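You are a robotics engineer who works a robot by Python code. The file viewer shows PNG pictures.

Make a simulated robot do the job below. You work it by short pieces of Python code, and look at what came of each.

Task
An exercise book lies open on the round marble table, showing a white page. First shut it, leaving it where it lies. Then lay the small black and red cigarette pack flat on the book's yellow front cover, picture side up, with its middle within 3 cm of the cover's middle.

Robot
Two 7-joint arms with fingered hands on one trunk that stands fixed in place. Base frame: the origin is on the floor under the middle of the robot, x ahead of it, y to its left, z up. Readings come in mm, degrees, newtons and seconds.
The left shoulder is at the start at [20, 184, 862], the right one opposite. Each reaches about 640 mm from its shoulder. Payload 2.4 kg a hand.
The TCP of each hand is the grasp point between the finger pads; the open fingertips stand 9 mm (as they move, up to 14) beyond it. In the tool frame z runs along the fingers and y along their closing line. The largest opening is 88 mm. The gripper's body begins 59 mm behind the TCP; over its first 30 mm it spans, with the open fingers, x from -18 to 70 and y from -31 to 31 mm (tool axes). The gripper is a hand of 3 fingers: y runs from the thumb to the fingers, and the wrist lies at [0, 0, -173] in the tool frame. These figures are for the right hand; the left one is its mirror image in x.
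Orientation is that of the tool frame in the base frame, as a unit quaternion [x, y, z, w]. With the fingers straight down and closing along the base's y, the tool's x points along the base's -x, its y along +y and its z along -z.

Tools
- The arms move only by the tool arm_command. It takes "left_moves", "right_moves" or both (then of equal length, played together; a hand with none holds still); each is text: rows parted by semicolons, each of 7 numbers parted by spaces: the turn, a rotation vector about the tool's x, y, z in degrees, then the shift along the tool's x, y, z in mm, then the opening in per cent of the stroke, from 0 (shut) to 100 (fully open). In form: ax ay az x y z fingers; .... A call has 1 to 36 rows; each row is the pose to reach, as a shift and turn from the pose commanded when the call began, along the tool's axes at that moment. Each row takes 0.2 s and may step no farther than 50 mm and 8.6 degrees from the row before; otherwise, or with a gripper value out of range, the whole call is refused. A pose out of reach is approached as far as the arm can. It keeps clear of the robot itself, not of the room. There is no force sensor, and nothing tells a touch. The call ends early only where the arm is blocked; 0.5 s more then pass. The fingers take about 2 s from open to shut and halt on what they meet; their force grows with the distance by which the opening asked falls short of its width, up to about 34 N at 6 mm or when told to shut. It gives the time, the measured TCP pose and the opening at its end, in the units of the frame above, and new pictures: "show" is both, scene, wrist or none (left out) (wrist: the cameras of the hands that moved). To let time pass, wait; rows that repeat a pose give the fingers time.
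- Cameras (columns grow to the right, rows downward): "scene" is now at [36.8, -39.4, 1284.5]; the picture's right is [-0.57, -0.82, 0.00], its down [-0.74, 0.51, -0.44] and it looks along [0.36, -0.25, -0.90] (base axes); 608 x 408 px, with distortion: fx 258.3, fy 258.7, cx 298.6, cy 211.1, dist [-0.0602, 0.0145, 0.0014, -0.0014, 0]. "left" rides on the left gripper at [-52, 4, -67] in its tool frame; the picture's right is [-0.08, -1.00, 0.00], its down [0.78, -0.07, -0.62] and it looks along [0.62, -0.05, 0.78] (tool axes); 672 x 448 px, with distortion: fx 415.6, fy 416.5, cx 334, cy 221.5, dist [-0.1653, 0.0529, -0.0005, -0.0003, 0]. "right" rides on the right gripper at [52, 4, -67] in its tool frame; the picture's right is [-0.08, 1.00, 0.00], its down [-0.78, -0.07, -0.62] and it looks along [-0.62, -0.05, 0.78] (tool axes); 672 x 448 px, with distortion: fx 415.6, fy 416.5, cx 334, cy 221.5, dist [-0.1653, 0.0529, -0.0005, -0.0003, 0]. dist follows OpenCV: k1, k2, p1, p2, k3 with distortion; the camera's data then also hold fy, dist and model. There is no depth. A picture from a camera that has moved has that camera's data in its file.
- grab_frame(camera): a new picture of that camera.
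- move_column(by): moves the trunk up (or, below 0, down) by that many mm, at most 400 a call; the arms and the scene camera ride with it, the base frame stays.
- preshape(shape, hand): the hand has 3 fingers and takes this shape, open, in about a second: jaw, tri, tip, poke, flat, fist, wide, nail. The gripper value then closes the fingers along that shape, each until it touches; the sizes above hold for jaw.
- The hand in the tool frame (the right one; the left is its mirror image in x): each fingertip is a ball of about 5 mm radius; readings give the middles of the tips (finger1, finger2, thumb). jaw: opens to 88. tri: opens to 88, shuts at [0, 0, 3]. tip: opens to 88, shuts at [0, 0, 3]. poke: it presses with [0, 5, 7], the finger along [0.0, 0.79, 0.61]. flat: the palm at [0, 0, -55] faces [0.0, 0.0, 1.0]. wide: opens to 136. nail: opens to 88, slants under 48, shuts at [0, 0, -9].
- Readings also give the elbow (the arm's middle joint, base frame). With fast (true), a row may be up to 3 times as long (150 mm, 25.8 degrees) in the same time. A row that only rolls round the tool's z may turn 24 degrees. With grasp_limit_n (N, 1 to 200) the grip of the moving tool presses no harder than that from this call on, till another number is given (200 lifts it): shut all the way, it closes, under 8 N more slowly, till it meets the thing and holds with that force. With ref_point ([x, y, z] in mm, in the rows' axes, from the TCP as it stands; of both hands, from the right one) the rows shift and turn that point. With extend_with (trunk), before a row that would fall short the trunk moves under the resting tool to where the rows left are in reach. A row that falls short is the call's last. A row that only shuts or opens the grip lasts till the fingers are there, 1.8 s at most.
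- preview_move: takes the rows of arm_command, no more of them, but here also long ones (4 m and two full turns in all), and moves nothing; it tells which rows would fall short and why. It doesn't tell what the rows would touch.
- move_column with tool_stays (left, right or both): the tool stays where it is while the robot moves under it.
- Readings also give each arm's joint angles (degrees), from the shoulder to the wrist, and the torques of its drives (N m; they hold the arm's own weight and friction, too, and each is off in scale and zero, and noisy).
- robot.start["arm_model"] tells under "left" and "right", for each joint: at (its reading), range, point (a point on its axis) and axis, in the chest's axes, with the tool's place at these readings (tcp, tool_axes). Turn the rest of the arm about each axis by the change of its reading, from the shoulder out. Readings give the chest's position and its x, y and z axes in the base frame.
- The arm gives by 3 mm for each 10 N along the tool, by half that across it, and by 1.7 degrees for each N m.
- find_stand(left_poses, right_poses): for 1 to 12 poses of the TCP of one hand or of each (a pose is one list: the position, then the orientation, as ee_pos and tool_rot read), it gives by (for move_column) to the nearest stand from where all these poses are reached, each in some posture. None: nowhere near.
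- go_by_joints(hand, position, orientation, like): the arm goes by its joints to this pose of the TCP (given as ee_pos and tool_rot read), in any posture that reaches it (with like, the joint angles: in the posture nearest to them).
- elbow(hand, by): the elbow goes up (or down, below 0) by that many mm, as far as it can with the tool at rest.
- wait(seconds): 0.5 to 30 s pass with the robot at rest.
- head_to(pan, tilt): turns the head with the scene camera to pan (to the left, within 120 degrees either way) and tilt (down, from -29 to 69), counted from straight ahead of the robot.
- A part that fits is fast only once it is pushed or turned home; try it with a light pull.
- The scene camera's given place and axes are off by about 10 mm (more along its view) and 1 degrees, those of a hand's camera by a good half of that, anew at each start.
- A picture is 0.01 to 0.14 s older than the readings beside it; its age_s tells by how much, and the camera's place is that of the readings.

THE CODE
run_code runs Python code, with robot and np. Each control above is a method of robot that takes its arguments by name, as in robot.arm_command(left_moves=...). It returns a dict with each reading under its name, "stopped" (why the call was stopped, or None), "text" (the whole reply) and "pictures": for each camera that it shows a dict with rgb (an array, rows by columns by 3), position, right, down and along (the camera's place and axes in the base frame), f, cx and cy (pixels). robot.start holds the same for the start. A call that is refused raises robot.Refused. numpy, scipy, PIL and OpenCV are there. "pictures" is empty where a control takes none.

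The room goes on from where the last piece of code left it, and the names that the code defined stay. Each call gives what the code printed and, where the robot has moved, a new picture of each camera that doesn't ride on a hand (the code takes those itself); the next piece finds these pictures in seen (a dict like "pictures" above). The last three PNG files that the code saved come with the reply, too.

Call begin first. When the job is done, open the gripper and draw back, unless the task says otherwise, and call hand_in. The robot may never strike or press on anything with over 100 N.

Request:
begin()

```text
The code runs in /workdir/runs/start0.
time: 0.0
left_ee_pos: [347.5, 80.6, 803.7]
left_tool_rot: [0.0, 1.0, 0.0, 0.0]
left_finger_gap: 88.1
left_shape: jaw
left_fingertips: [[-7.8, 48.6, 2.4], [7.4, 49.2, 2.9], [0.0, -50.2, 2.5]]
left_joint angles: [153.6, -10.8, 12.9, 90.6, 4.2, -61.3, 104.4]
left_joint torques: [5.29, 1.59, -0.11, -2.16, -0.03, 0.07, -0.03]
left_elbow: [145.8, 135.1, 1060.9]
right_ee_pos: [374.8, -282.1, 797.1]
right_tool_rot: [0.0, 1.0, 0.0, -0.001]
right_finger_gap: 88.1
right_shape: jaw
right_fingertips: [[8.2, 48.9, 3.6], [-8.1, 48.5, 3.9], [0.1, -49.9, 3.8]]
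right_joint angles: [147.4, 18.4, -0.7, 81.0, -16.5, -65.8, -93.8]
right_joint torques: [5.28, -1.85, 0.88, -2.53, 0.06, -0.04, -0.06]
right_elbow: [161.5, -259.7, 1037.6]
trunk travel left (down, up): [-75.0, 755.0]
chest position: [-0.1, 0.0, 862.0]
chest axes: [[1.0, 0.0, -0.0003], [0.0, 1.0, 0.0001], [0.0003, -0.0001, 1.0]]
head pan, tilt: [-34.8, 63.8]
at 0 s; pictures: scene
```

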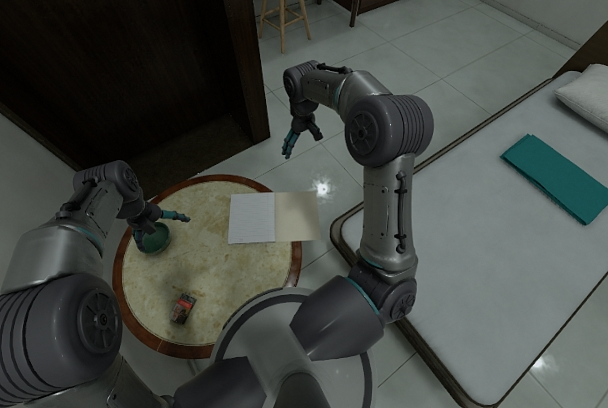

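```python
from PIL import Image
import cv2, json
print({k:v for k,v in robot.start.items() if k not in('pictures','text')})
def save(p,name,scale=1,crop=None):
    im=Image.fromarray(p['rgb'])
    if crop: im=im.crop(crop)
    if scale!=1: im=im.resize((int(im.width*scale),int(im.height*scale)),Image.LANCZOS)
    im.save(name)
p=robot.start['pictures']['scene']
print({k:v for k,v in p.items() if k!='rgb'})
save(p,'s.png',4,(90,150,360,380))
for c in('left','right'):
    r=robot.grab_frame(camera=c); q=r['pictures'][c]; save(q,c+'.png',1.5)
    print({k:v for k,v in q.items() if k!='rgb'})
```

```text
{'stopped': None, 'time': 0.0, 'left_ee_pos': [347.5, 80.6, 803.7], 'left_tool_rot': [0.0, 1.0, 0.0, 0.0], 'left_finger_gap': 88.1, 'left_shape': 'jaw', 'left_fingertips': [[-7.8, 48.6, 2.4], [7.4, 49.2, 2.9], [0.0, -50.2, 2.5]], 'left_joint angles': [153.6, -10.8, 12.9, 90.6, 4.2, -61.3, 104.4], 'left_joint torques': [5.29, 1.59, -0.11, -2.16, -0.03, 0.07, -0.03], 'left_elbow': [145.8, 135.1, 1060.9], 'right_ee_pos': [374.8, -282.1, 797.1], 'right_tool_rot': [0.0, 1.0, 0.0, -0.001], 'right_finger_gap': 88.1, 'right_shape': 'jaw', 'right_fingertips': [[8.2, 48.9, 3.6], [-8.1, 48.5, 3.9], [0.1, -49.9, 3.8]], 'right_joint angles': [147.4, 18.4, -0.7, 81.0, -16.5, -65.8, -93.8], 'right_joint torques': [5.28, -1.85, 0.88, -2.53, 0.06, -0.04, -0.06], 'right_elbow': [161.5, -259.7, 1037.6], 'trunk travel left (down, up)': [-75.0, 755.0], 'chest position': [-0.1, 0.0, 862.0], 'chest axes': [[1.0, 0.0, -0.0003], [0.0, 1.0, 0.0001], [0.0003, -0.0001, 1.0]], 'head pan, tilt': [-34.8, 63.8], 'arm_model': {'left': {'at': [153.62, -10.82, 12.91, 90.62, 4.22, -61.3, 104.36], 'range': [[-66.0, 170.0], [-23.0, 147.0], [-147.0, 147.0], [2.0, 144.0], [-164.0, 164.0], [-115.0, 115.0], [-172.0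, 172.0]], 'point': [[19.8, 123.3, 0.2], [19.8, 184.4, 0.2], [51.1, 170.9, 63.4], [146.5, 133.8, 198.4], [218.2, 113.4, 187.4], [345.9, 80.8, 115.4], [345.9, 80.8, 60.4]], 'axis': [[0.0, -1.0, 0.0001], [-0.896, 0.0, 0.4441], [-0.4362, 0.1876, -0.8801], [0.2814, 0.9574, 0.0646], [-0.85, 0.2174, 0.4799], [-0.2478, -0.9688, -0.0001], [-0.0005, 0.0, 1.0]], 'slides': [False, False, False, False, False, False, False], 'tcp': [345.9, 80.8, -57.7], 'tool_axes': [[-1.0, -0.0001, -0.0005], [-0.0001, 1.0, 0.0], [0.0005, 0.0, -1.0]]}, 'right': {'at': [147.39, 18.4, -0.66, 81.01, -16.55, -65.77, -93.79], 'range': [[-66.0, 170.0], [-23.0, 147.0], [-147.0, 147.0], [2.0, 144.0], [-164.0, 164.0], [-115.0, 115.0], [-172.0, 172.0]], 'point': [[19.8, -123.1, 0.2], [19.8, -184.2, 0.3], [56.5, -206.9, 57.6], [164.0, -260.0, 177.3], [238.1, -272.4, 171.2], [374.8, -281.5, 109.7], [374.8, -281.5, 54.7]], 'axis': [[0.0, -1.0, 0.0001], [0.8425, 0.0, -0.5386], [0.5111, -0.3156, 0.7995], [0.1798, 0.9488, 0.2596], [0.9101, -0.0602, -0.4101], [-0.066, -0.9978, 0.0001], [0.0004, -0.0001, -1.0]], 'slides': [False, False, False, False, False, False, False], 'tcp': [374.8, -281.5, -63.4], 'tool_axes': [[-1.0, -0.0001, -0.0004], [-0.0001, 1.0, -0.0001], [0.0004, -0.0001, -1.0]]}}}
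{'position': array([  36.8,  -39.4, 1284.5]), 'right': array([-5.71e-01, -8.21e-01,  1.00e-04]), 'down': array([-0.7368,  0.5124, -0.4412]), 'along': array([ 0.3622, -0.252 , -0.8974]), 'f': 258.3, 'cx': 298.6, 'cy': 211.1, 'fy': 258.7, 'dist': array([-0.0602,  0.0145,  0.0014, -0.0014,  0.    ]), 'model': 'radial', 'age_s': 0.089}
{'position': array([398.4,  85.4, 869.9]), 'right': array([ 0.0855, -0.9964,  0.0015]), 'down': array([-0.7804, -0.066 ,  0.6218]), 'along': array([-0.6194, -0.0543, -0.7832]), 'f': 415.6, 'cx': 334.0, 'cy': 221.5, 'fy': 416.5, 'dist': array([-0.1653,  0.0529, -0.0005, -0.0003,  0.    ]), 'model': 'radial', 'age_s': 0.1}
{'position': array([ 323.9, -279.4,  864.5]), 'right': array([ 8.300e-02,  9.965e-01, -4.000e-04]), 'down': array([ 0.7817, -0.0649,  0.6204]), 'along': array([ 0.6182, -0.0518, -0.7843]), 'f': 415.6, 'cx': 334.0, 'cy': 221.5, 'fy': 416.5, 'dist': array([-0.1653,  0.0529, -0.0005, -0.0003,  0.    ]), 'model': 'radial', 'age_s': 0.086}
at 0 s; pictures: s.png, left.png, right.png
```

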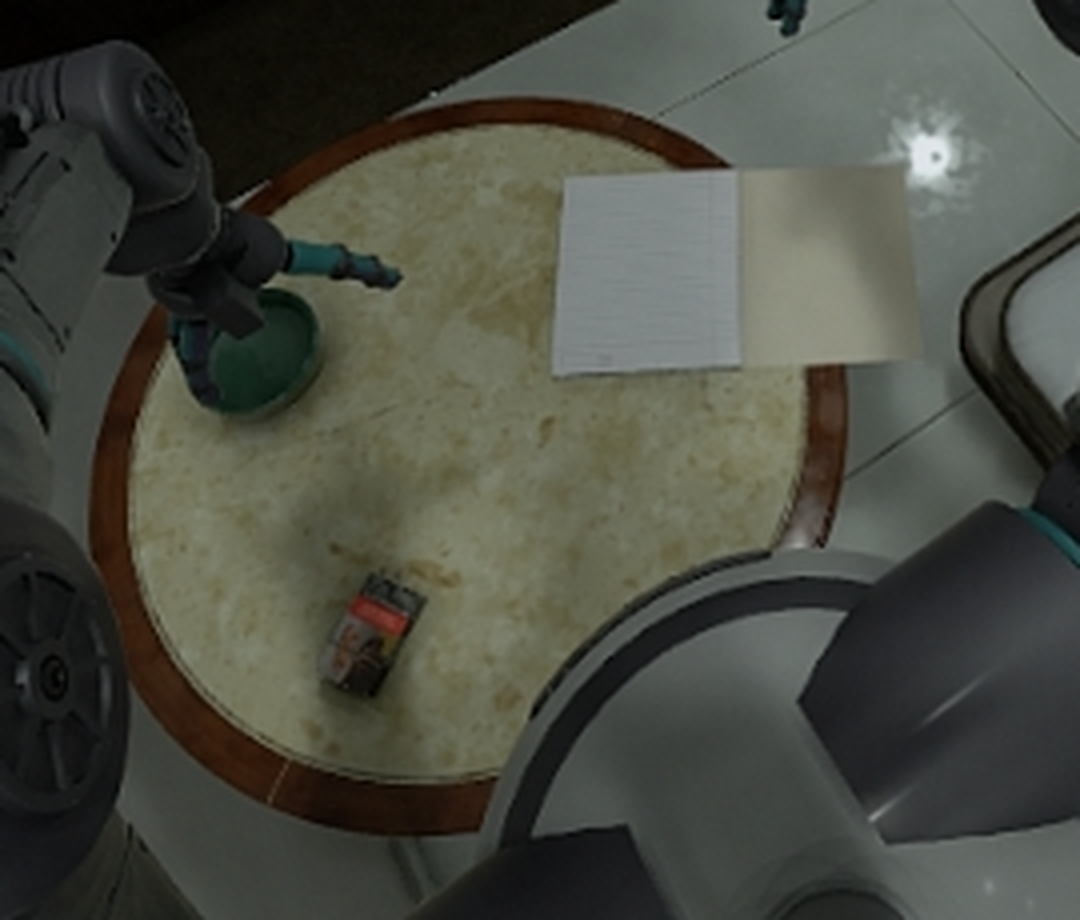

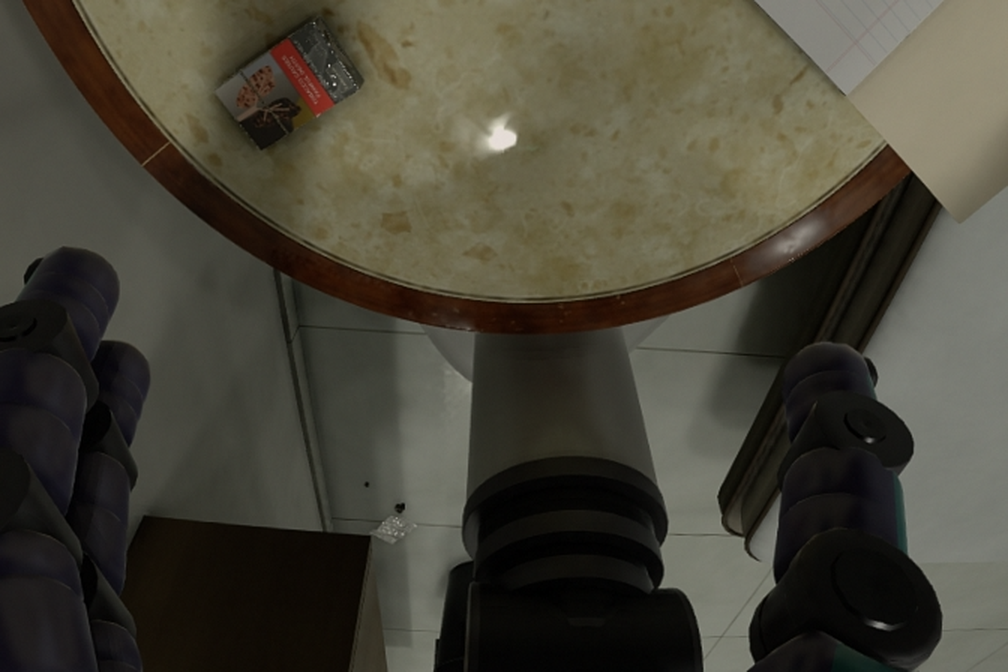

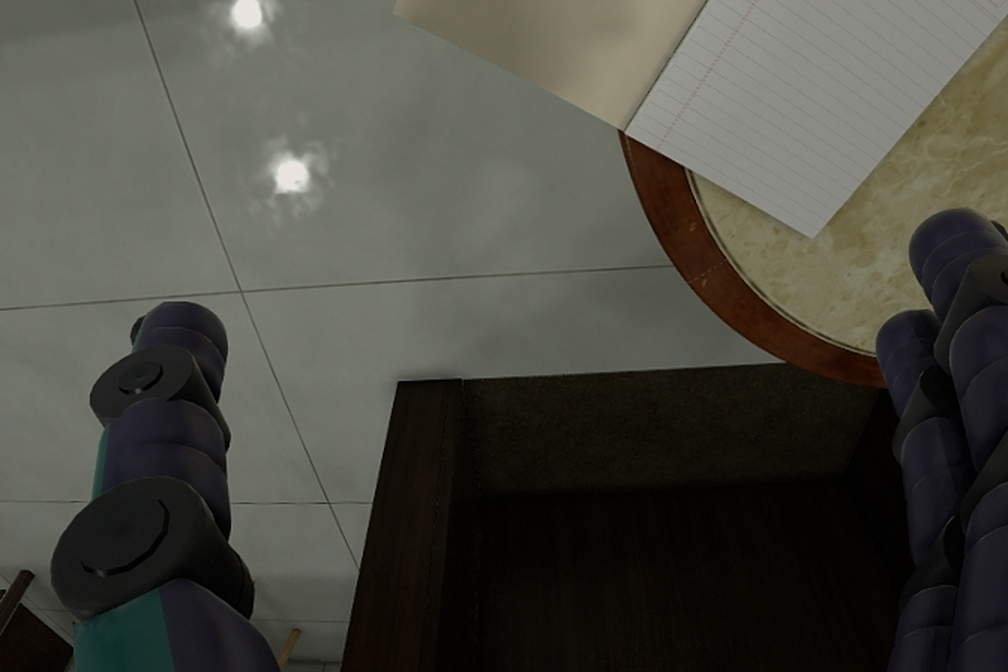

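```python
from scipy.spatial.transform import Rotation as Rot
np.set_printoptions(precision=1,suppress=True,linewidth=160)
def Kof(p): return np.array([[p['f'],0,p['cx']],[0,p.get('fy',p['f']),p['cy']],[0,0,1.]])
def ray(p,uv):
    n=cv2.undistortPointsIter(np.array([[uv]],float),Kof(p),np.array(p['dist']),None,None,(3,100,1e-10))[0,0]
    d=n[0]*np.array(p['right'])+n[1]*np.array(p['down'])+np.array(p['along'])
    return np.array(p['position'],float),d/np.linalg.norm(d)
def onz(p,uv,z):
    o,d=ray(p,uv); return o+d*(z-o[2])/d[2]
def tri(*obs):
    A=np.zeros((3,3));b=np.zeros(3);rs=[]
    for p,uv in obs:
        o,d=ray(p,uv);M=np.eye(3)-np.outer(d,d);A+=M;b+=M@o;rs.append((o,M))
    x=np.linalg.solve(A,b)
    return x,[round(float(np.linalg.norm(M@(x-o))),1) for o,M in rs]
def proj(p,X):
    X=np.atleast_2d(np.array(X,float))-p['position']
    c=np.stack([X@p['right'],X@p['down'],X@p['along']],1)
    return cv2.projectPoints(c,np.zeros(3),np.zeros(3),Kof(p),np.array(p['dist']))[0][:,0]
S0=robot.start['pictures']['scene']
L0=robot.grab_frame(camera='left')['pictures']['left']
R0=robot.grab_frame(camera='right')['pictures']['right']
s=lambda x,y:(90+x/4-.375,150+y/4-.375)
h=lambda x,y:(x/1.5-.17,y/1.5-.17)
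print('hinge near',tri((S0,s(742,367)),(L0,h(848,95))))
print('cover near',tri((S0,s(924,358)),(L0,h(960,222))))
print('hinge far',tri((S0,s(737,170)),(R0,h(623,131))))
print('cover far',tri((S0,s(902,165)),(R0,h(393,13))))
print('page far',tri((S0,s(565,177)),(R0,h(813,238))))
print('rim mark',tri((S0,s(272,803)),(L0,h(142,165))))
print('pack',tri((S0,s(377,694)),(L0,h(262,149))))
```

```text
hinge near (array([ 308.9, -137.3,  498.8]), [1.0, 1.0])
cover near (array([ 232.7, -262.8,  496.9]), [1.7, 1.7])
hinge far (array([ 449.5, -223. ,  530. ]), [1.8, 1.8])
cover far (array([ 379.1, -343.3,  517.9]), [2.9, 2.9])
page far (array([ 523.7, -100.2,  534.3]), [1.2, 1.2])
rim mark (array([226.5, 302.3, 501.4]), [3.9, 3.9])
pack (array([246.6, 211.4, 513.3]), [6.6, 6.6])
at 0 s; pictures: none, as the robot has not moved
```

```python
state={'last':robot.start}
def upd(r):
    if 'left_ee_pos' in r and 'right_ee_pos' in r: state['last']=r
    else: state['last']={**state['last'],**{k:v for k,v in r.items() if k not in('pictures',)}}
    return r
def pose(hand):
    r=state['last']; return np.array(r[hand+'_ee_pos'],float),Rot.from_quat(r[hand+'_tool_rot'])
def rows_for(hand,wps,grip,step=25,astep=6,start=None):
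    p0,R0_=start or pose(hand); rows=[];pc,Rc=p0,R0_
    for w in wps:
        p,R=np.array(w[0],float),w[1]; g=w[2] if len(w)>2 else grip
        dv=(Rc.inv()*R).as_rotvec()
        n=max(1,int(np.ceil(max(np.linalg.norm(p-pc)/step,np.degrees(np.linalg.norm(dv))/astep)-1e-6)))
        for i in range(1,n+1):
            pi=pc+(p-pc)*i/n; Ri=Rc*Rot.from_rotvec(dv*i/n)
            a=np.degrees((R0_.inv()*Ri).as_rotvec()); t=R0_.inv().apply(pi-p0)
            rows.append(' '.join('%.2f'%v for v in (*a,*t,g)))
        pc,Rc=p,R
    return rows
def rep(r,hand):
    p,R=pose(hand)
    print(hand,'t',r.get('time'),'pos',p,'z',np.round(R.as_matrix()[:,2],2).tolist(),'y',np.round(R.as_matrix()[:,1],2).tolist(),'gap',r.get(hand+'_finger_gap'),'stopped',r['stopped'])
    print('   joints',r.get(hand+'_joint angles'),'elbow',r.get(hand+'_elbow'),'chest',r.get('chest position'))
def move(hand,wps,grip,step=25,astep=6,show='wrist',**kw):
    rows=rows_for(hand,wps,grip,step,astep)
    assert len(rows)<=36,len(rows)
    r=upd(robot.arm_command(**{hand+'_moves':';'.join(rows)},show=show,**kw)); rep(r,hand)
    return r
def prev(hand,wps,grip=100,step=45,astep=8):
    rows=rows_for(hand,wps,grip,step,astep)
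    r=robot.preview_move(**{hand+'_moves':';'.join(rows)}); print(len(rows),r['text']); return r
def frame(z,y):
    z=np.array(z,float);z/=np.linalg.norm(z);y=np.array(y,float);y=y-z*(y@z);y/=np.linalg.norm(y)
    return Rot.from_matrix(np.stack([np.cross(y,z),y,z],1))
def tilt(deg): # fingers down, leaning toward -x by deg
    a=np.radians(deg); return frame([-np.sin(a),0,-np.cos(a)],[0,1,0])
prev('right',[([260,-220,720],tilt(15))])
prev('right',[([240,-220,720],tilt(0))])
```

```text
4 every row is in reach
right fingertips at the last pose, as now bent (base frame): [[252.0, -170.0, 719.0], [267.0, -170.0, 715.0], [260.0, -269.0, 718.0]]
4 every row is in reach
right fingertips at the last pose, as now bent (base frame): [[232.0, -170.0, 717.0], [248.0, -170.0, 717.0], [240.0, -269.0, 718.0]]
at 0 s; pictures: scene
```

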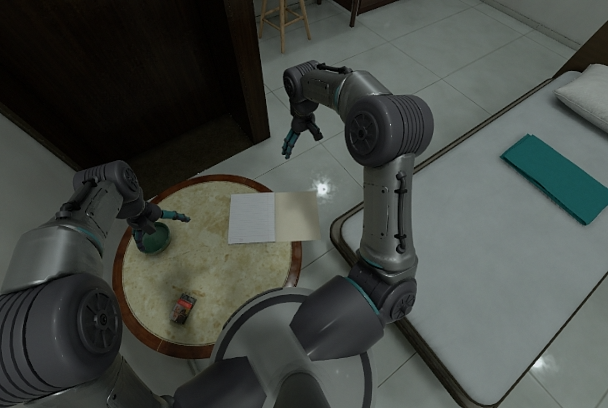

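```python
r=move('right',[([270,-200,740],tilt(15))],100)
R1=r['pictures']['right']; save(R1,'a.png',1.5)
print(r['text'])
```

```text
right t 1.7 pos [ 269.  -199.9  740.5] z [-0.26, -0.0, -0.97] y [-0.0, 1.0, -0.0] gap 88.1 stopped None
   joints [152.3, 9.7, 3.7, 112.9, -12.7, -55.5, -81.3] elbow [153.1, -224.8, 1056.8] chest [-0.1, 0.0, 862.0]
time: 1.7
left_ee_pos: [347.7, 80.5, 803.4]
left_tool_rot: [0.0, 1.0, 0.0, 0.0]
left_finger_gap: 88.1
left_shape: jaw
left_fingertips: [[-7.8, 48.6, 2.4], [7.4, 49.2, 2.9], [0.0, -50.2, 2.5]]
left_joint angles: [153.5, -10.8, 12.9, 90.6, 4.2, -61.3, 104.4]
left_joint torques: [5.37, 1.77, -0.2, -2.03, -0.01, 0.07, -0.05]
left_elbow: [145.8, 135.1, 1060.9]
right_ee_pos: [269.0, -199.9, 740.5]
right_tool_rot: [0.0, 0.991, -0.001, -0.13]
right_finger_gap: 88.1
right_shape: jaw
right_fingertips: [[8.2, 48.9, 3.6], [-8.1, 48.5, 3.9], [0.1, -49.9, 3.8]]
right_joint angles: [152.3, 9.7, 3.7, 112.9, -12.7, -55.5, -81.3]
right_joint torques: [5.19, -0.68, 0.67, -2.22, 0.12, -0.24, -0.11]
right_elbow: [153.1, -224.8, 1056.8]
right joints allow a turn about the tool's z of: [290.0, -130.0]
trunk travel left (down, up): [-75.0, 755.0]
chest position: [-0.1, 0.0, 862.0]
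chest axes: [[1.0, 0.0, -0.0002], [0.0, 1.0, 0.0001], [0.0002, -0.0001, 1.0]]
head pan, tilt: [-34.8, 63.8]
at 2 s; pictures: scene, a.png
```

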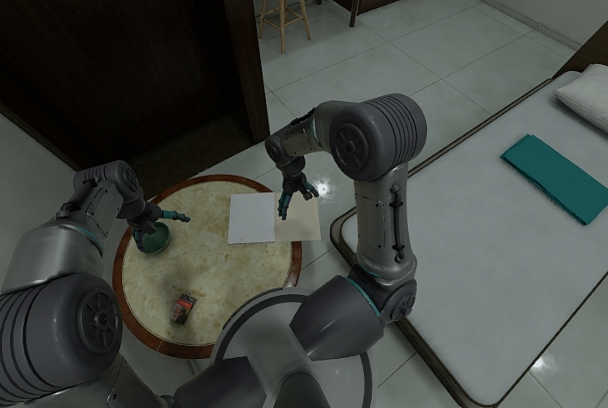

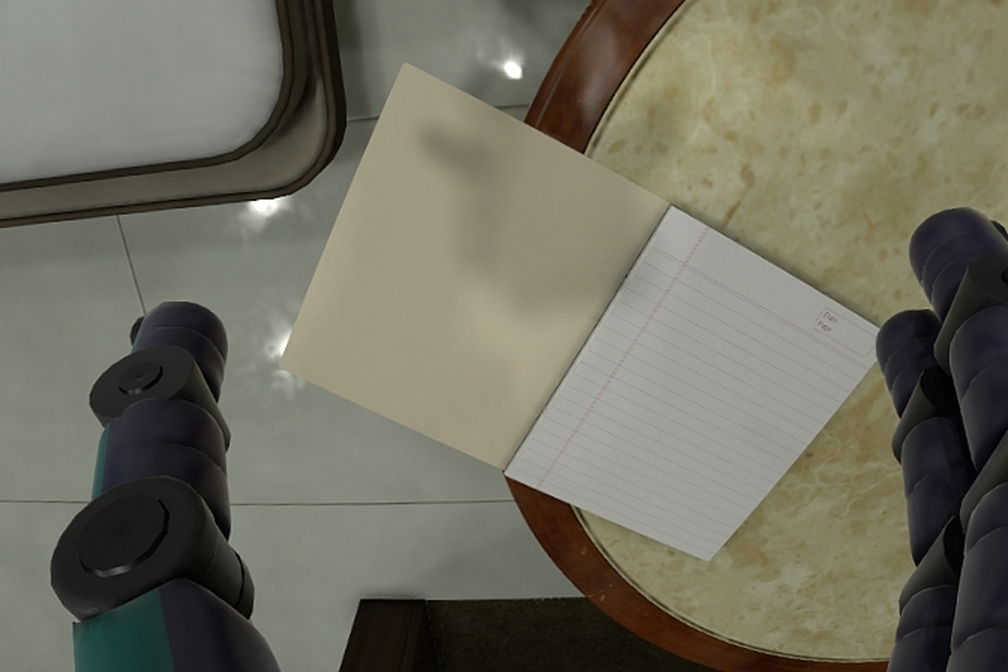

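```python
r=move('right',[([300,-110,700],tilt(20))],100)
R2=r['pictures']['right']; save(R2,'a.png',1.5)
r=move('right',[([290,-280,690],tilt(15))],100)
R3=r['pictures']['right']; save(R3,'b.png',1.5)
```

```text
right t 3.2 pos [ 301.5 -109.3  699.3] z [-0.34, 0.0, -0.94] y [-0.0, 1.0, 0.0] gap 88.1 stopped None
   joints [134.9, -2.0, 15.3, 95.4, -5.3, -60.0, -72.7] elbow [206.4, -169.1, 1014.8] chest [-0.1, 0.1, 862.0]
right t 5.0 pos [ 289.6 -280.2  691.6] z [-0.26, 0.0, -0.97] y [-0.0, 1.0, 0.0] gap 88.1 stopped None
   joints [141.1, 19.4, -6.0, 103.0, -19.1, -51.8, -91.7] elbow [180.4, -264.6, 1021.1] chest [-0.0, 0.0, 861.9]
at 5 s; pictures: scene, a.png, b.png
```

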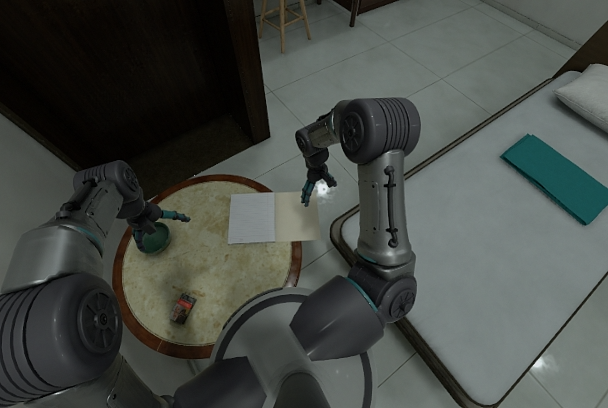

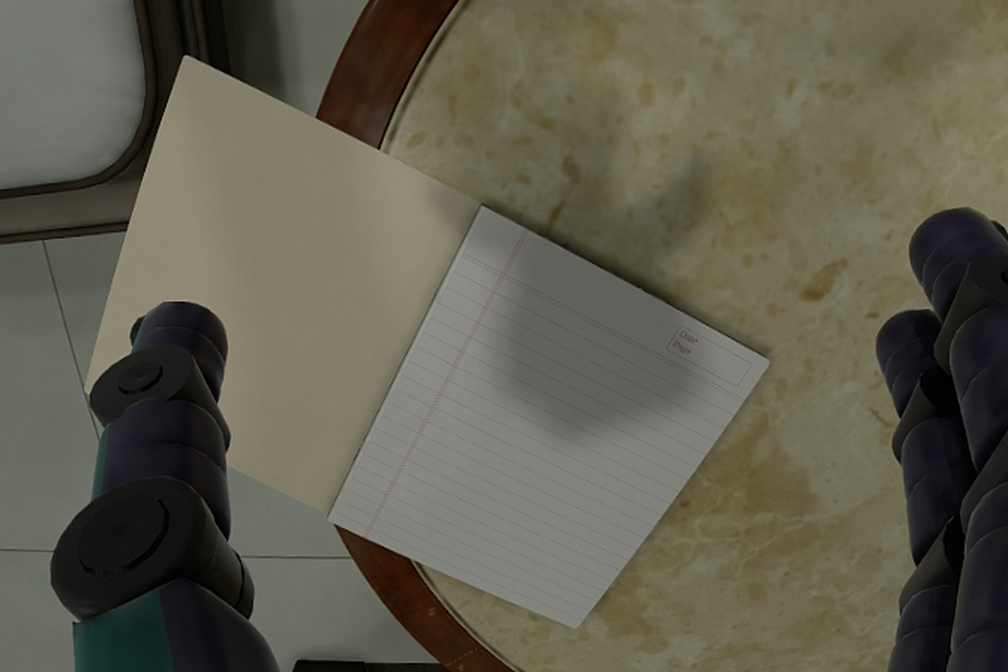

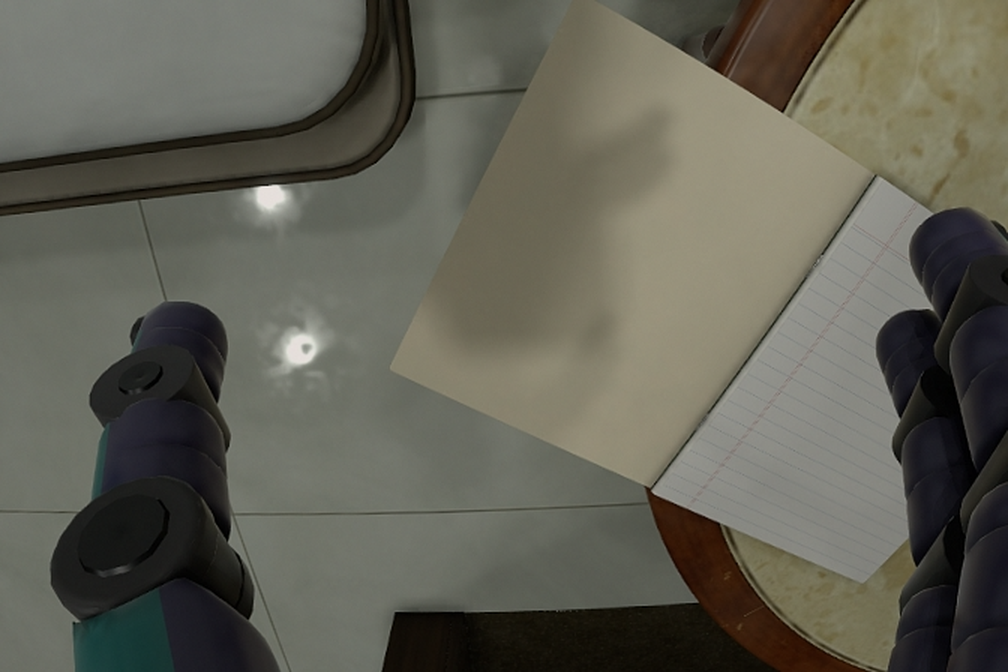

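```python
obs={
'hn':[(R1,h(671,205)),(R2,h(481,205)),(R3,h(877,176))],
'hf':[(R0,h(623,131)),(R1,h(504,472)),(R2,h(329,517)),(R3,h(651,490))],
'cn':[(R1,h(405,62)),(R2,h(184,54))],
'cf':[(R0,h(393,13)),(R1,h(279,366)),(R3,h(390,369))],
'pf':[(R0,h(813,238)),(R1,h(710,561)),(R2,h(578,629)),(R3,h(864,583))],
}
P={}
for k,v in obs.items():
    P[k],e=tri(*v);print(k,P[k],e)
print('pn',onz(R2,h(770,359),P['pf'][2]))
print('rim/cover',tri((R1,h(526,121)),(R2,h(316,117))))
for a,b in(('hn','hf'),('hn','cn'),('hf','cf'),('hf','pf'),('cn','cf')): print(a,b,np.linalg.norm(P[a]-P[b]),P[b]-P[a])
```

```text
hn [ 305.6 -125.4  514. ] [1.2, 0.7, 0.8]
hf [ 458.4 -220.   513. ] [0.9, 1.0, 0.4, 1.8]
cn [ 229.1 -246.5  514.9] [0.0, 0.0]
cf [ 383.  -343.5  507.2] [0.7, 0.9, 1.6]
pf [534.9 -92.8 519.3] [1.3, 1.2, 0.5, 2.2]
pn [382.3   0.  519.3]
rim/cover (array([ 261.4, -193.1,  510.6]), [0.6, 0.6])
hn hf 179.7438929422295 [152.8 -94.6  -1. ]
hn cn 143.18294681001754 [ -76.4 -121.1    0.9]
hf cf 144.8595251892512 [ -75.4 -123.5   -5.7]
hf pf 148.5807108261024 [ 76.5 127.2   6.4]
cn cf 182.0342432929875 [153.8 -97.   -7.7]
at 5 s; pictures: none, as the robot has not moved
```

```python
pts=[onz(L0,h(*q),508) for q in[(142,165),(530,333),(750,285),(910,175),(280,272),(40,30)]]+[onz(R1,h(*q),508) for q in[(526,121),(504,472),(590,597),(700,657),(585,5)]]
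pts=np.array(pts);print(pts)
A=np.c_[2*pts[:,:2],np.ones(len(pts))];sol=np.linalg.lstsq(A,(pts[:,:2]**2).sum(1),rcond=None)[0]
TC=sol[:2];TR=np.sqrt(sol[2]+TC@TC);print(TC,TR)
M=(P['hn']+P['hf'])/2; a=P['hf']-P['hn'];a[2]=0;a/=np.linalg.norm(a); up=np.array([0,0,1.]); u=np.cross(a,up)
print(M,a.round(3).tolist(),u.round(3).tolist())
def arc(th,r,phi,along=0):
    t,f=np.radians(th),np.radians(phi)
    p=M+r*(np.cos(t)*u+np.sin(t)*up)+along*a
    z=-(np.cos(f)*u+np.sin(f)*up)
    return p,frame(z,-a)
print(arc(0,115,0)[1].as_matrix().round(2).tolist())
def pl(w): return list(map(float,w[0]))+list(map(float,w[1].as_quat()))
for phi in (0,10,20,30):
    ws=[arc(-12,175,phi),arc(-15,118,phi),arc(30,115,phi+10),arc(90,115,50),arc(125,115,60)]
    print(phi,robot.find_stand(right_poses=[pl(w) for w in ws])['text'])
```

```text
[[ 229.7  302.9  508. ]
 [ 113.5   39.   508. ]
 [ 170.5 -114.   508. ]
 [ 267.1 -197.9  508. ]
 [ 153.   219.7  508. ]
 [ 312.6  346.6  508. ]
 [ 261.1 -192.9  508. ]
 [ 462.  -219.4  508. ]
 [ 572.4 -168.6  508. ]
 [ 645.3  -86.1  508. ]
 [ 210.6 -162.3  508. ]]
[398.6  64.9] 291.41712011716044
[ 382.  -172.7  513.5] [0.85, -0.526, 0.0] [-0.526, -0.85, 0.0]
[[0.0, -0.85, 0.53], [0.0, 0.53, 0.85], [-1.0, 0.0, 0.0]]
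0 by: None
10 by: None
20 by: None
30 by: None
at 5 s; pictures: scene
```

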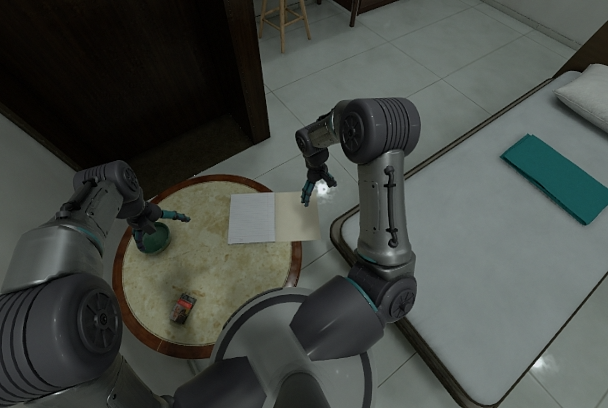

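```python
from scipy.optimize import least_squares
AM=robot.start['arm_model']
def fk(hand,q,chestz=862.):
    m=AM[hand];R=np.eye(3);t=np.zeros(3);pts=[]
    for i in range(7):
        p=np.array(m['point'][i]);ax=np.array(m['axis'][i]);ax=ax/np.linalg.norm(ax)
        pts.append(R@p+t+[0,0,chestz])
        Ri=Rot.from_rotvec(ax*np.radians(q[i]-m['at'][i])).as_matrix()
        t=t+R@(p-Ri@p);R=R@Ri
    return R@np.array(m['tcp'])+t+[0,0,chestz],Rot.from_matrix(R@np.array(m['tool_axes']).T),np.array(pts)
def ik(hand,w,chestz,q0):
    rg=np.array(AM[hand]['range']);q0=np.clip(q0,rg[:,0]+3,rg[:,1]-3)
    def f(q):
        p,R,_=fk(hand,q,chestz)
        return np.r_[p-w[0],3*np.degrees((R.inv()*w[1]).as_rotvec()),0.005*(q-q0)]
    s_=least_squares(f,q0,bounds=(rg[:,0]+2,rg[:,1]-2),max_nfev=60)
    return s_.x,np.linalg.norm(s_.fun[:6])
q=np.array(state['last']['right_joint angles']);print(fk('right',q)[0],pose('right')[0])
def arc(th,r,phi,along=0,yaw=0,roll=0):
    t,f=np.radians(th),np.radians(phi)
    p=M+r*(np.cos(t)*u+np.sin(t)*up)+along*a
    z=-(np.cos(f)*u+np.sin(f)*up)
    return p,Rot.from_euler('z',yaw,degrees=True)*frame(z,a)*Rot.from_euler('z',roll,degrees=True)
for yaw in (0,-25):
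  for phi in (0,15,30):
    for w in (arc(-12,170,phi,yaw=yaw),arc(-15,118,phi,yaw=yaw)):
        qq,e=ik('right',w,790,q); print(yaw,phi,qq,round(e,1),robot.find_stand(right_poses=[pl(w)])['text'])
```

```text
[ 288.6 -279.7  691.9] [ 289.6 -280.2  691.6]
0 0 [  45.6   48.8   40.5   33.    63.5 -100.6  -62. ] 0.0 by: None
0 0 [ 57.6  48.2  34.5  49.7  64.1 -90.4 -69.1] 0.0 by: None
0 15 [ 70.3  57.5  22.5  60.   56.4 -80.4 -70. ] 0.0 by: None
0 15 [ 76.6  54.5  22.9  69.4  58.3 -70.7 -72.4] 0.0 by: None
0 30 [ 91.   62.4  12.5  76.3  46.  -57.9 -67.4] 0.0 by: 0.0
0 30 [ 93.2  58.   15.8  83.   50.3 -49.  -68.7] 0.0 by: 0.0
-25 0 [ 56.5  58.8  33.2  70.5  82.3 -86.8 -86.7] 0.0 by: None
-25 0 [ 62.8  54.9  32.   78.5  86.9 -80.9 -93.4] 0.0 by: None
-25 15 [ 77.7  64.6  18.   85.9  81.1 -68.1 -90.1] 0.0 by: 0.0
-25 15 [ 80.2  60.3  21.3  92.6  88.5 -61.9 -97.3] 0.0 by: 0.0
-25 30 [ 98.2  71.8  10.1  97.2  76.3 -41.6 -89.9] 0.0 by: 0.0
-25 30 [  96.6   64.    14.4  102.6   93.   -39.4 -101.5] 0.0 by: 0.0
at 5 s; pictures: scene
```

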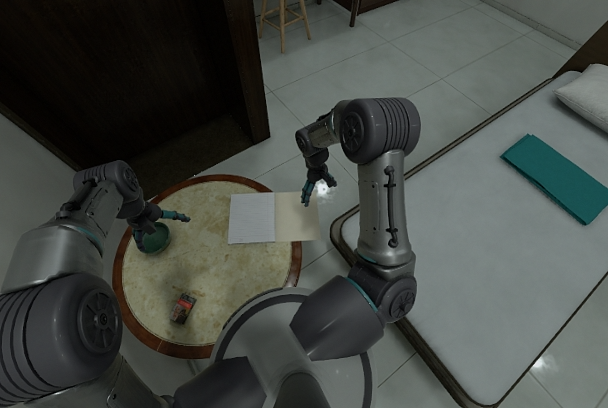

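```python
for z in (0,100,200,300,400):
    print(z,'mattress',onz(R1,h(283,40),z),onz(R2,h(143,60),z),onz(R3,h(367,30),z),' frame',onz(R1,h(345,100),z),onz(R3,h(414,90),z))
for xx in (50,70,90):
    o,d=ray(L0,h(565,457));print('ring front',o+d*(xx-o[0])/d[0])
for q_ in((465,525),(668,525),(475,335),(622,330)):
    o,d=ray(L0,h(*q_));print('side',o+d*(10-o[0])/d[0])
```

```text
0 mattress [ 172.6 -484.7    0. ] [ 139.2 -573.5    0. ] [ 197.1 -442.2    0. ]  frame [ 254.7 -416.2    0. ] [ 270.2 -395.7    0. ]
100 mattress [ 180.4 -449.3  100. ] [ 156.6 -513.7  100. ] [ 204.7 -420.7  100. ]  frame [ 252.5 -389.2  100. ] [ 268.4 -380.2  100. ]
200 mattress [ 188.3 -413.9  200. ] [ 174. -454.  200.] [ 212.4 -399.1  200. ]  frame [ 250.3 -362.2  200. ] [ 266.5 -364.7  200. ]
300 mattress [ 196.1 -378.5  300. ] [ 191.4 -394.3  300. ] [ 220.  -377.6  300. ]  frame [ 248.  -335.2  300. ] [ 264.6 -349.2  300. ]
400 mattress [ 203.9 -343.1  400. ] [ 208.8 -334.6  400. ] [ 227.7 -356.   400. ]  frame [ 245.8 -308.2  400. ] [ 262.8 -333.7  400. ]
ring front [ 50.    8.1 571.2]
ring front [ 70.   12.5 588.3]
ring front [ 90.   16.9 605.5]
side [ 10.   78.2 606.9]
side [ 10.  -75.6 600.2]
side [ 10.   77.6 385.6]
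side [ 10.  -75.4 361.1]
at 5 s; pictures: none, as the robot has not moved
```

```python
r=move('right',[([290,-330,730],tilt(0))],0,show='none')
r=upd(robot.move_column(by=-60)); rep(r,'right'); rep(r,'left')
YAW=-12
w1=arc(25,200,50,yaw=YAW); w2=arc(3,195,15,yaw=YAW); w3=arc(-10,185,10,yaw=YAW); w4=arc(-16,124,10,yaw=YAW)
for w in (w1,w2,w3,w4): print(w[0])
prev('right',[w1,w2,w3,w4],0)
```

```text
right t 6.1 pos [ 290.3 -330.2  730.2] z [0.0, -0.0, -1.0] y [0.0, 1.0, -0.0] gap 69.9 stopped None
   joints [157.7, 26.2, -16.3, 109.8, -25.0, -42.9, -97.2] elbow [123.4, -293.6, 1048.3] chest [-0.0, 0.1, 861.9]
right t 7.6 pos [ 288.9 -329.5  668. ] z [0.0, -0.0, -1.0] y [0.0, 1.0, -0.0] gap 34.8 stopped None
   joints [157.6, 25.9, -16.4, 109.8, -24.5, -42.8, -97.5] elbow [124.4, -297.3, 989.1] chest [0.9, -0.5, 802.5]
left t 7.6 pos [347.6  81.  743.1] z [0.0, 0.0, -1.0] y [0.0, 1.0, 0.0] gap 88.1 stopped None
   joints [153.6, -10.6, 13.1, 90.5, 4.0, -61.4, 104.6] elbow [148.2, 135.2, 1000.2] chest [0.9, -0.5, 802.5]
[ 286.6 -326.9  598. ]
[ 279.5 -338.3  523.7]
[ 286.1 -327.6  481.3]
[ 319.3 -274.1  479.3]
26 every row is in reach
right fingertips at the last pose, as now bent (base frame): [[335.0, -282.0, 488.0], [334.0, -284.0, 472.0], [305.0, -256.0, 480.0]]
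at 8 s; pictures: scene
```

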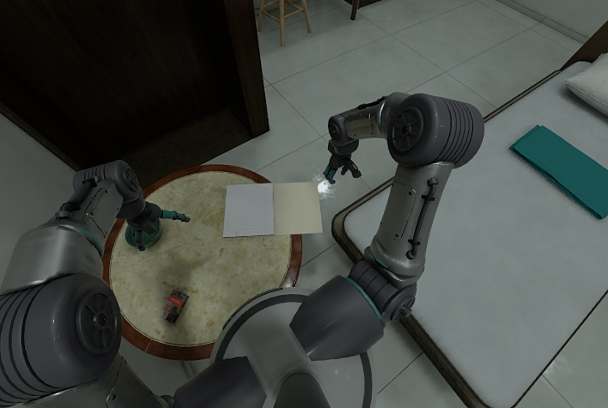

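```python
r=move('right',[w1,w2],0)
print(r['right_fingertips'])
R4=r['pictures']['right']; save(R4,'a.png',1.5)
print(proj(R4,[P[k] for k in('cn','cf','hn','hf','pf')])*1.5)
```

```text
right t 14.8 pos [ 280.2 -339.3  525.4] z [0.67, 0.7, -0.26] y [0.72, -0.69, 0.0] gap 0.0 stopped None
   joints [154.8, 105.6, -16.8, 79.7, 5.4, -53.7, -44.0] elbow [12.0, -415.4, 724.7] chest [-0.8, 0.2, 800.2]
[[8.5, -5.1, 0.1], [-7.6, -5.3, 1.2], [0.4, 5.2, -0.8]]
[[   8.4  264.3]
 [ 830.5  113.1]
 [ 130.1  -14.4]
 [ 610.5 -106.9]
 [ 509.6 -197.6]]
at 15 s; pictures: scene, a.png
```

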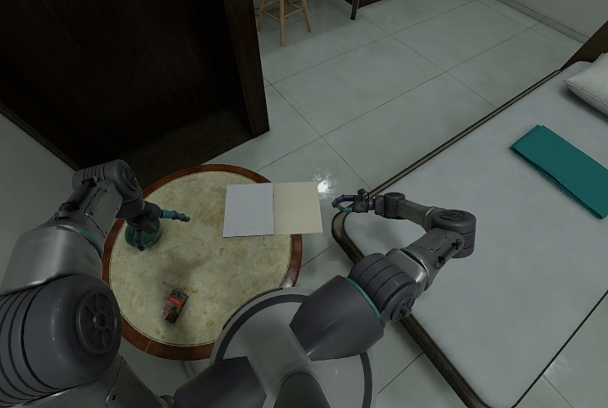

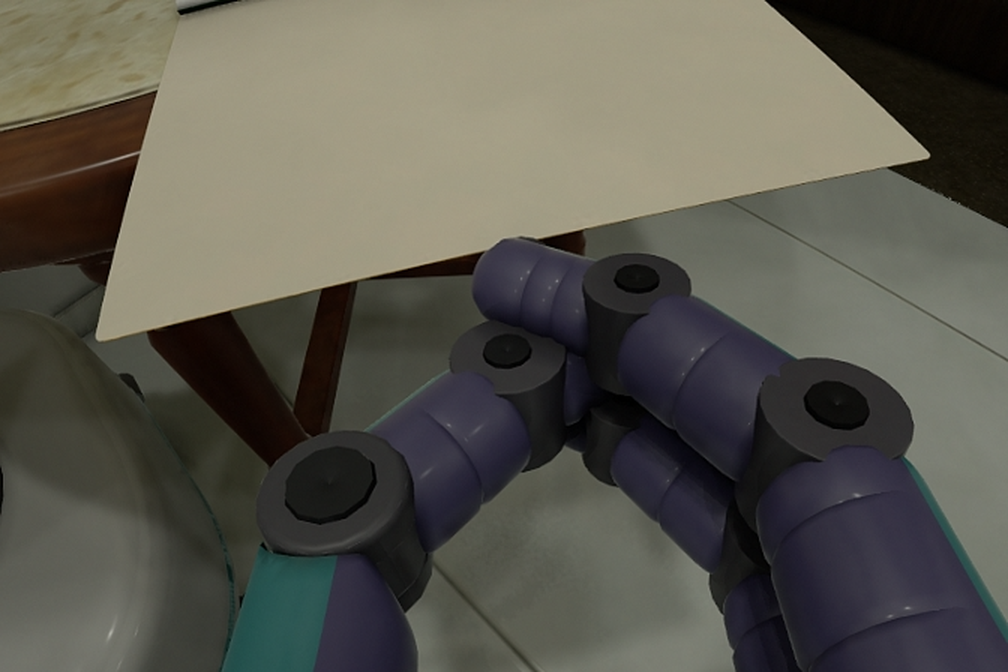

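```python
r=robot.grab_frame(camera='right');R4b=r['pictures']['right'];save(R4b,'a.png',1.5)
print({k:v for k,v in R4.items() if k!='rgb'});print({k:v for k,v in R4b.items() if k!='rgb'})
print(np.abs(R4b['rgb'].astype(int)-R4['rgb']).mean())
obs['cn'].append((R4,h(97,340)));obs['cf'].append((R4,h(930,156)));obs['hn'].append((R4,h(177,11)))
def corr(p,x):
    Rc=np.stack([p['right'],p['down'],p['along']],1)
    q=dict(p);q['position']=p['position']+Rc@x[:3];Rn=Rc@Rot.from_rotvec(np.radians(x[3:6])).as_matrix()
    q['right'],q['down'],q['along']=Rn.T;return q
keys=list(obs)
def res(x):
    o=[]
    for i,k in enumerate(keys):
        for p,uv in obs[k]: o+=list(proj(corr(p,x[:6]),x[6+3*i:9+3*i])[0]-uv)
    return np.r_[o,x[:3]/4*1.5,x[3:6]/0.6*1.5]
s_=least_squares(res,np.r_[np.zeros(6),np.concatenate([P[k] for k in keys])])
print(s_.x[:6]);print(dict(zip(keys,s_.x[6:].reshape(-1,3))));print(s_.fun)
```

```text
{'position': array([ 248.3, -379.3,  591.3]), 'right': array([ 0.7, -0.7, -0.1]), 'down': array([-0.6, -0.5, -0.6]), 'along': array([ 0.4,  0.5, -0.8]), 'f': 415.6, 'cx': 334.0, 'cy': 221.5, 'fy': 416.5, 'dist': array([-0.2,  0.1, -0. , -0. ,  0. ]), 'model': 'radial', 'age_s': 0.076}
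{'position': array([ 248.4, -379.1,  591.5]), 'right': array([ 0.7, -0.7, -0.1]), 'down': array([-0.6, -0.5, -0.6]), 'along': array([ 0.4,  0.5, -0.8]), 'f': 415.6, 'cx': 334.0, 'cy': 221.5, 'fy': 416.5, 'dist': array([-0.2,  0.1, -0. , -0. ,  0. ]), 'model': 'radial', 'age_s': 0.101}
10.272494153911564
[-8.6 -2.2  4.1 -0.3 -0.5 -0.4]
{'hn': array([ 305.6, -136.7,  505.3]), 'hf': array([ 459.9, -231.8,  507.8]), 'cn': array([ 229.4, -261.6,  503.8]), 'cf': array([ 384.6, -356.1,  502.3]), 'pf': array([ 537.6, -103.1,  511.8])}
[-1.6 -0.6  2.   0.1 -0.8 -0.7  0.3 -1.1  0.4  0.4 -1.3 -0.1  0.3 -0.2  0.5 -0.1 -2.1  0.3  2.1  1.9 -1.   0.3  0.1  0.1 -0.3  0.1  0.8 -0.4  0.3  0.   0.3
  0.7 -1.6 -0.1  0.4 -0.5  0.8 -0.  -3.2 -0.8  1.5 -0.7 -1.3 -1.1]
at 17 s; pictures: a.png
```

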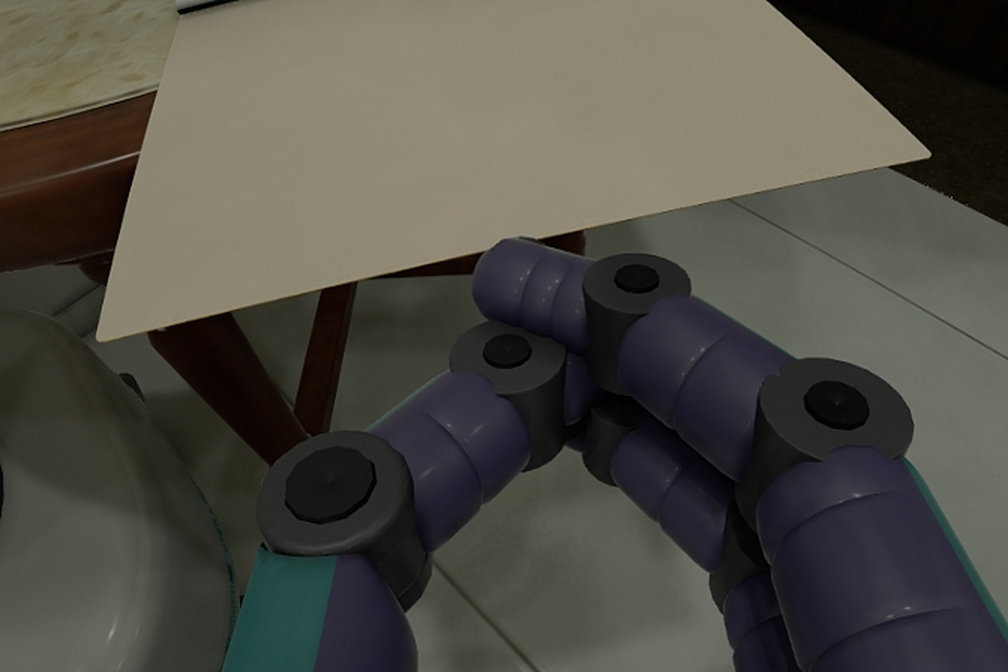

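```python
CR=s_.x[:6].copy()
p,R=pose('right')
for c in (np.zeros(6),CR):
    print(proj(corr(R4,c),p+R.apply([[8.5,-5.1,0.1],[0.4,5.2,-0.8]]))*1.5)
    Rr=Rot.from_quat(robot.start['right_tool_rot'])
    print(proj(corr(R0,c),np.array(robot.start['right_ee_pos'])+Rr.apply(robot.start['right_fingertips']))*1.5)
Rl=Rot.from_quat(robot.start['left_tool_rot'])
print('left',proj(L0,np.array(robot.start['left_ee_pos'])+Rl.apply(robot.start['left_fingertips']))*1.5)
```

```text
[[450.6 270. ]
 [535.8 319.8]]
[[865.8 231.4]
 [834.5 324.9]
 [181.4 325.2]]
[[525.6 281.7]
 [611.2 334.2]]
[[949.6 245. ]
 [908.1 339.6]
 [229.  334.9]]
left [[143.4 242.1]
 [167.1 329.4]
 [839.1 336.4]]
at 17 s; pictures: none, as the robot has not moved
```

```python
P=dict(zip(keys,s_.x[6:].reshape(-1,3)))
M=(P['hn']+P['hf'])/2+[0,2,0]; a=P['hf']-P['hn'];a[2]=0;a/=np.linalg.norm(a); u=np.cross(a,up)
print(M)
w3=arc(-11,188,10,yaw=YAW); w4=arc(-17,126,10,yaw=YAW)
print(w3[0],w4[0], np.linalg.norm(w4[0][:2]-TC)-TR)
prev('right',[w3,w4],0)
r=move('right',[w3],0,step=15)
save(r['pictures']['right'],'a.png',1.5)
```

```text
[ 382.8 -182.2  506.6]
[ 285.9 -339.3  470.7] [ 319.5 -284.8  469.7] 67.14372587296344
4 right hand would fall short: row 2, 3, 4 (row 2: joint 1 at its end (1 is at the shoulder); short by 6.0 mm and 1.0 degrees; another posture of the arm reaches the last pose; with extend_with the robot looks for a place from which the rows are in reach)
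right fingertips at the last pose, as now bent (base frame): [[317.0, -278.0, 477.0], [315.0, -280.0, 461.0], [322.0, -288.0, 470.0]]
right t 20.5 pos [ 283.3 -338.2  476. ] z [0.68, 0.71, -0.18] y [0.72, -0.69, -0.01] gap 0.0 stopped None
   joints [169.8, 132.8, -1.3, 56.7, -32.6, -70.7, -30.0] elbow [15.7, -359.3, 636.5] chest [0.7, -0.4, 800.9]
at 21 s; pictures: scene, a.png
```

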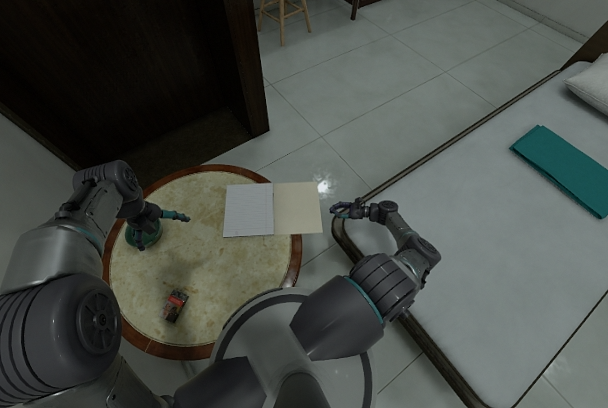

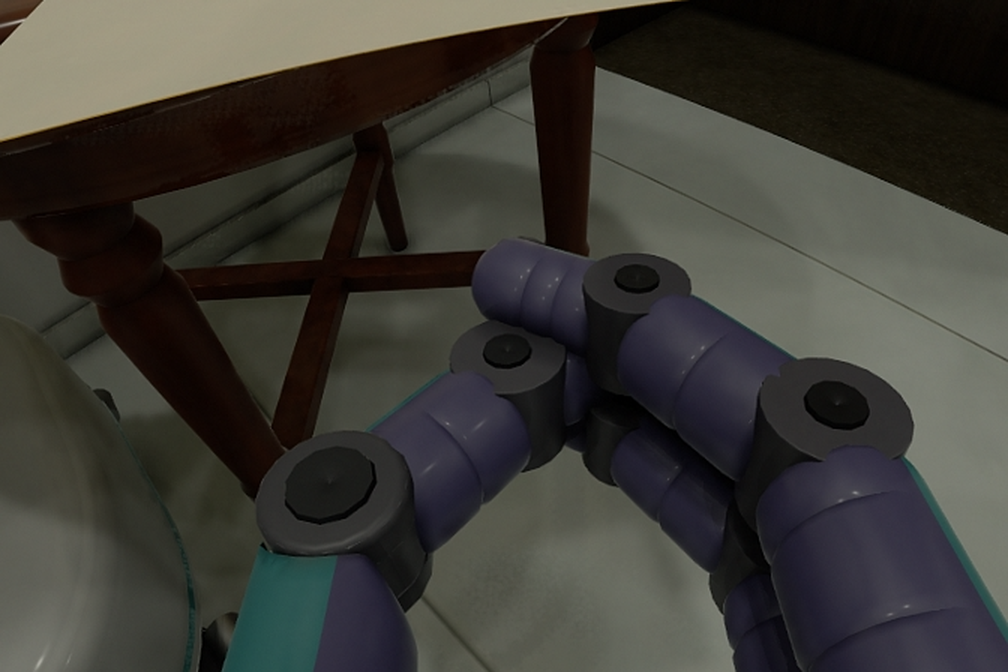

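```python
def path_ik(hand,ws,q0,cz):
    for w in ws:
        q0,e=ik(hand,w,cz,np.array(q0,float)); print(w[0],q0,round(e,1),'elbow',fk(hand,q0,cz)[2][3])
sw=[arc(th,r_,ph,yaw=YAW) for th,r_,ph in[(-15,126,10),(0,124,10),(20,120,14),(45,118,25),(70,115,35),(90,112,42),(110,110,50),(125,110,55)]]
path_ik('right',[w3]+sw,[75,57,22,65,60,-75,-75],801)
prev('right',sw,0)
```

```text
[ 285.9 -339.3  470.7] [ 55.4  56.2  28.5  52.5  71.1 -87.1 -72.2] 0.0 elbow [ 124.8 -376.   700.9]
[ 318.9 -285.8  474. ] [ 64.4  54.1  28.9  65.9  71.8 -75.5 -78.7] 0.0 elbow [ 145.6 -370.7  715.8]
[ 317.7 -287.8  506.6] [ 76.   61.2  25.1  77.1  66.8 -70.3 -79.4] 0.0 elbow [ 135.4 -388.4  748.2]
[ 323.6 -278.2  547.6] [ 98.9  69.6  16.   92.6  59.4 -54.7 -76.9] 0.0 elbow [ 112.5 -405.9  790.4]
[ 339.  -253.3  590. ] [131.8  66.7  -2.8 108.6  59.4 -32.7 -71.1] 0.0 elbow [ 106.8 -404.4  843.9]
[ 362.1 -215.7  614.6] [136.4  55.9   2.9 114.8  67.3 -17.1 -66.3] 0.0 elbow [ 132.  -381.4  881.3]
[ 382.8 -182.2  618.6] [132.4  45.4  11.6 113.4  73.6  -9.1 -61.7] 0.0 elbow [ 163.9 -350.7  898.3]
[ 402.5 -150.2  609.9] [129.5  26.6  11.2 107.4  74.8 -10.4 -47.4] 0.0 elbow [ 202.7 -286.9  919.1]
[ 415.9 -128.5  596.7] [126.6  12.5   7.7 100.8  72.6 -14.9 -33.7] 0.0 elbow [ 223.3 -232.5  920.2]
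11 right hand would fall short: row 1, 2, 7, 8, 9, 10, 11 (row 1: joint 1 at its end (1 is at the shoulder); short by 12.0 mm and 1.0 degrees; another posture of the arm reaches the last pose; with extend_with the robot looks for a place from which the rows are in reach)
right fingertips at the last pose, as now bent (base frame): [[418.0, -119.0, 599.0], [409.0, -128.0, 590.0], [421.0, -132.0, 596.0]]
at 23 s; pictures: scene
```

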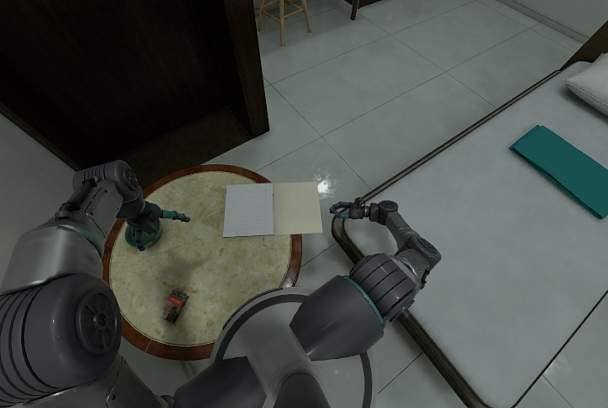

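```python
w5=arc(-2,215,14,yaw=YAW)
r=move('right',[w5],0,step=15,show='none')
r=upd(robot.elbow(hand='right',by=80)); rep(r,'right'); print(r['text'][:300])
```

```text
right t 26.0 pos [ 271.1 -364.1  500.5] z [0.67, 0.7, -0.24] y [0.72, -0.69, 0.0] gap 0.0 stopped None
   joints [161.4, 125.9, 3.3, 62.9, -29.8, -68.8, -27.2] elbow [1.5, -380.1, 660.3] chest [0.7, -0.3, 800.9]
right t 27.2 pos [ 271.3 -364.1  500.6] z [0.67, 0.7, -0.24] y [0.72, -0.69, 0.01] gap 0.0 stopped None
   joints [165.7, 113.9, -21.8, 62.6, -3.7, -65.1, -41.1] elbow [19.1, -396.9, 694.4] chest [0.1, 0.3, 801.9]
time: 27.2
left_ee_pos: [346.7, 81.5, 743.1]
left_tool_rot: [0.0, 1.0, 0.0, 0.0]
left_finger_gap: 88.1
left_shape: jaw
left_fingertips: [[-7.8, 48.6, 2.4], [7.4, 49.2, 2.9], [0.0, -50.2, 2.5]]
left_joint angles: [153.5, -10.7, 13.1, 90.6, 4.0, -61.3, 104.5]
left_joint torques: [5.02, 1.44, -0.19, -2
at 27 s; pictures: scene
```

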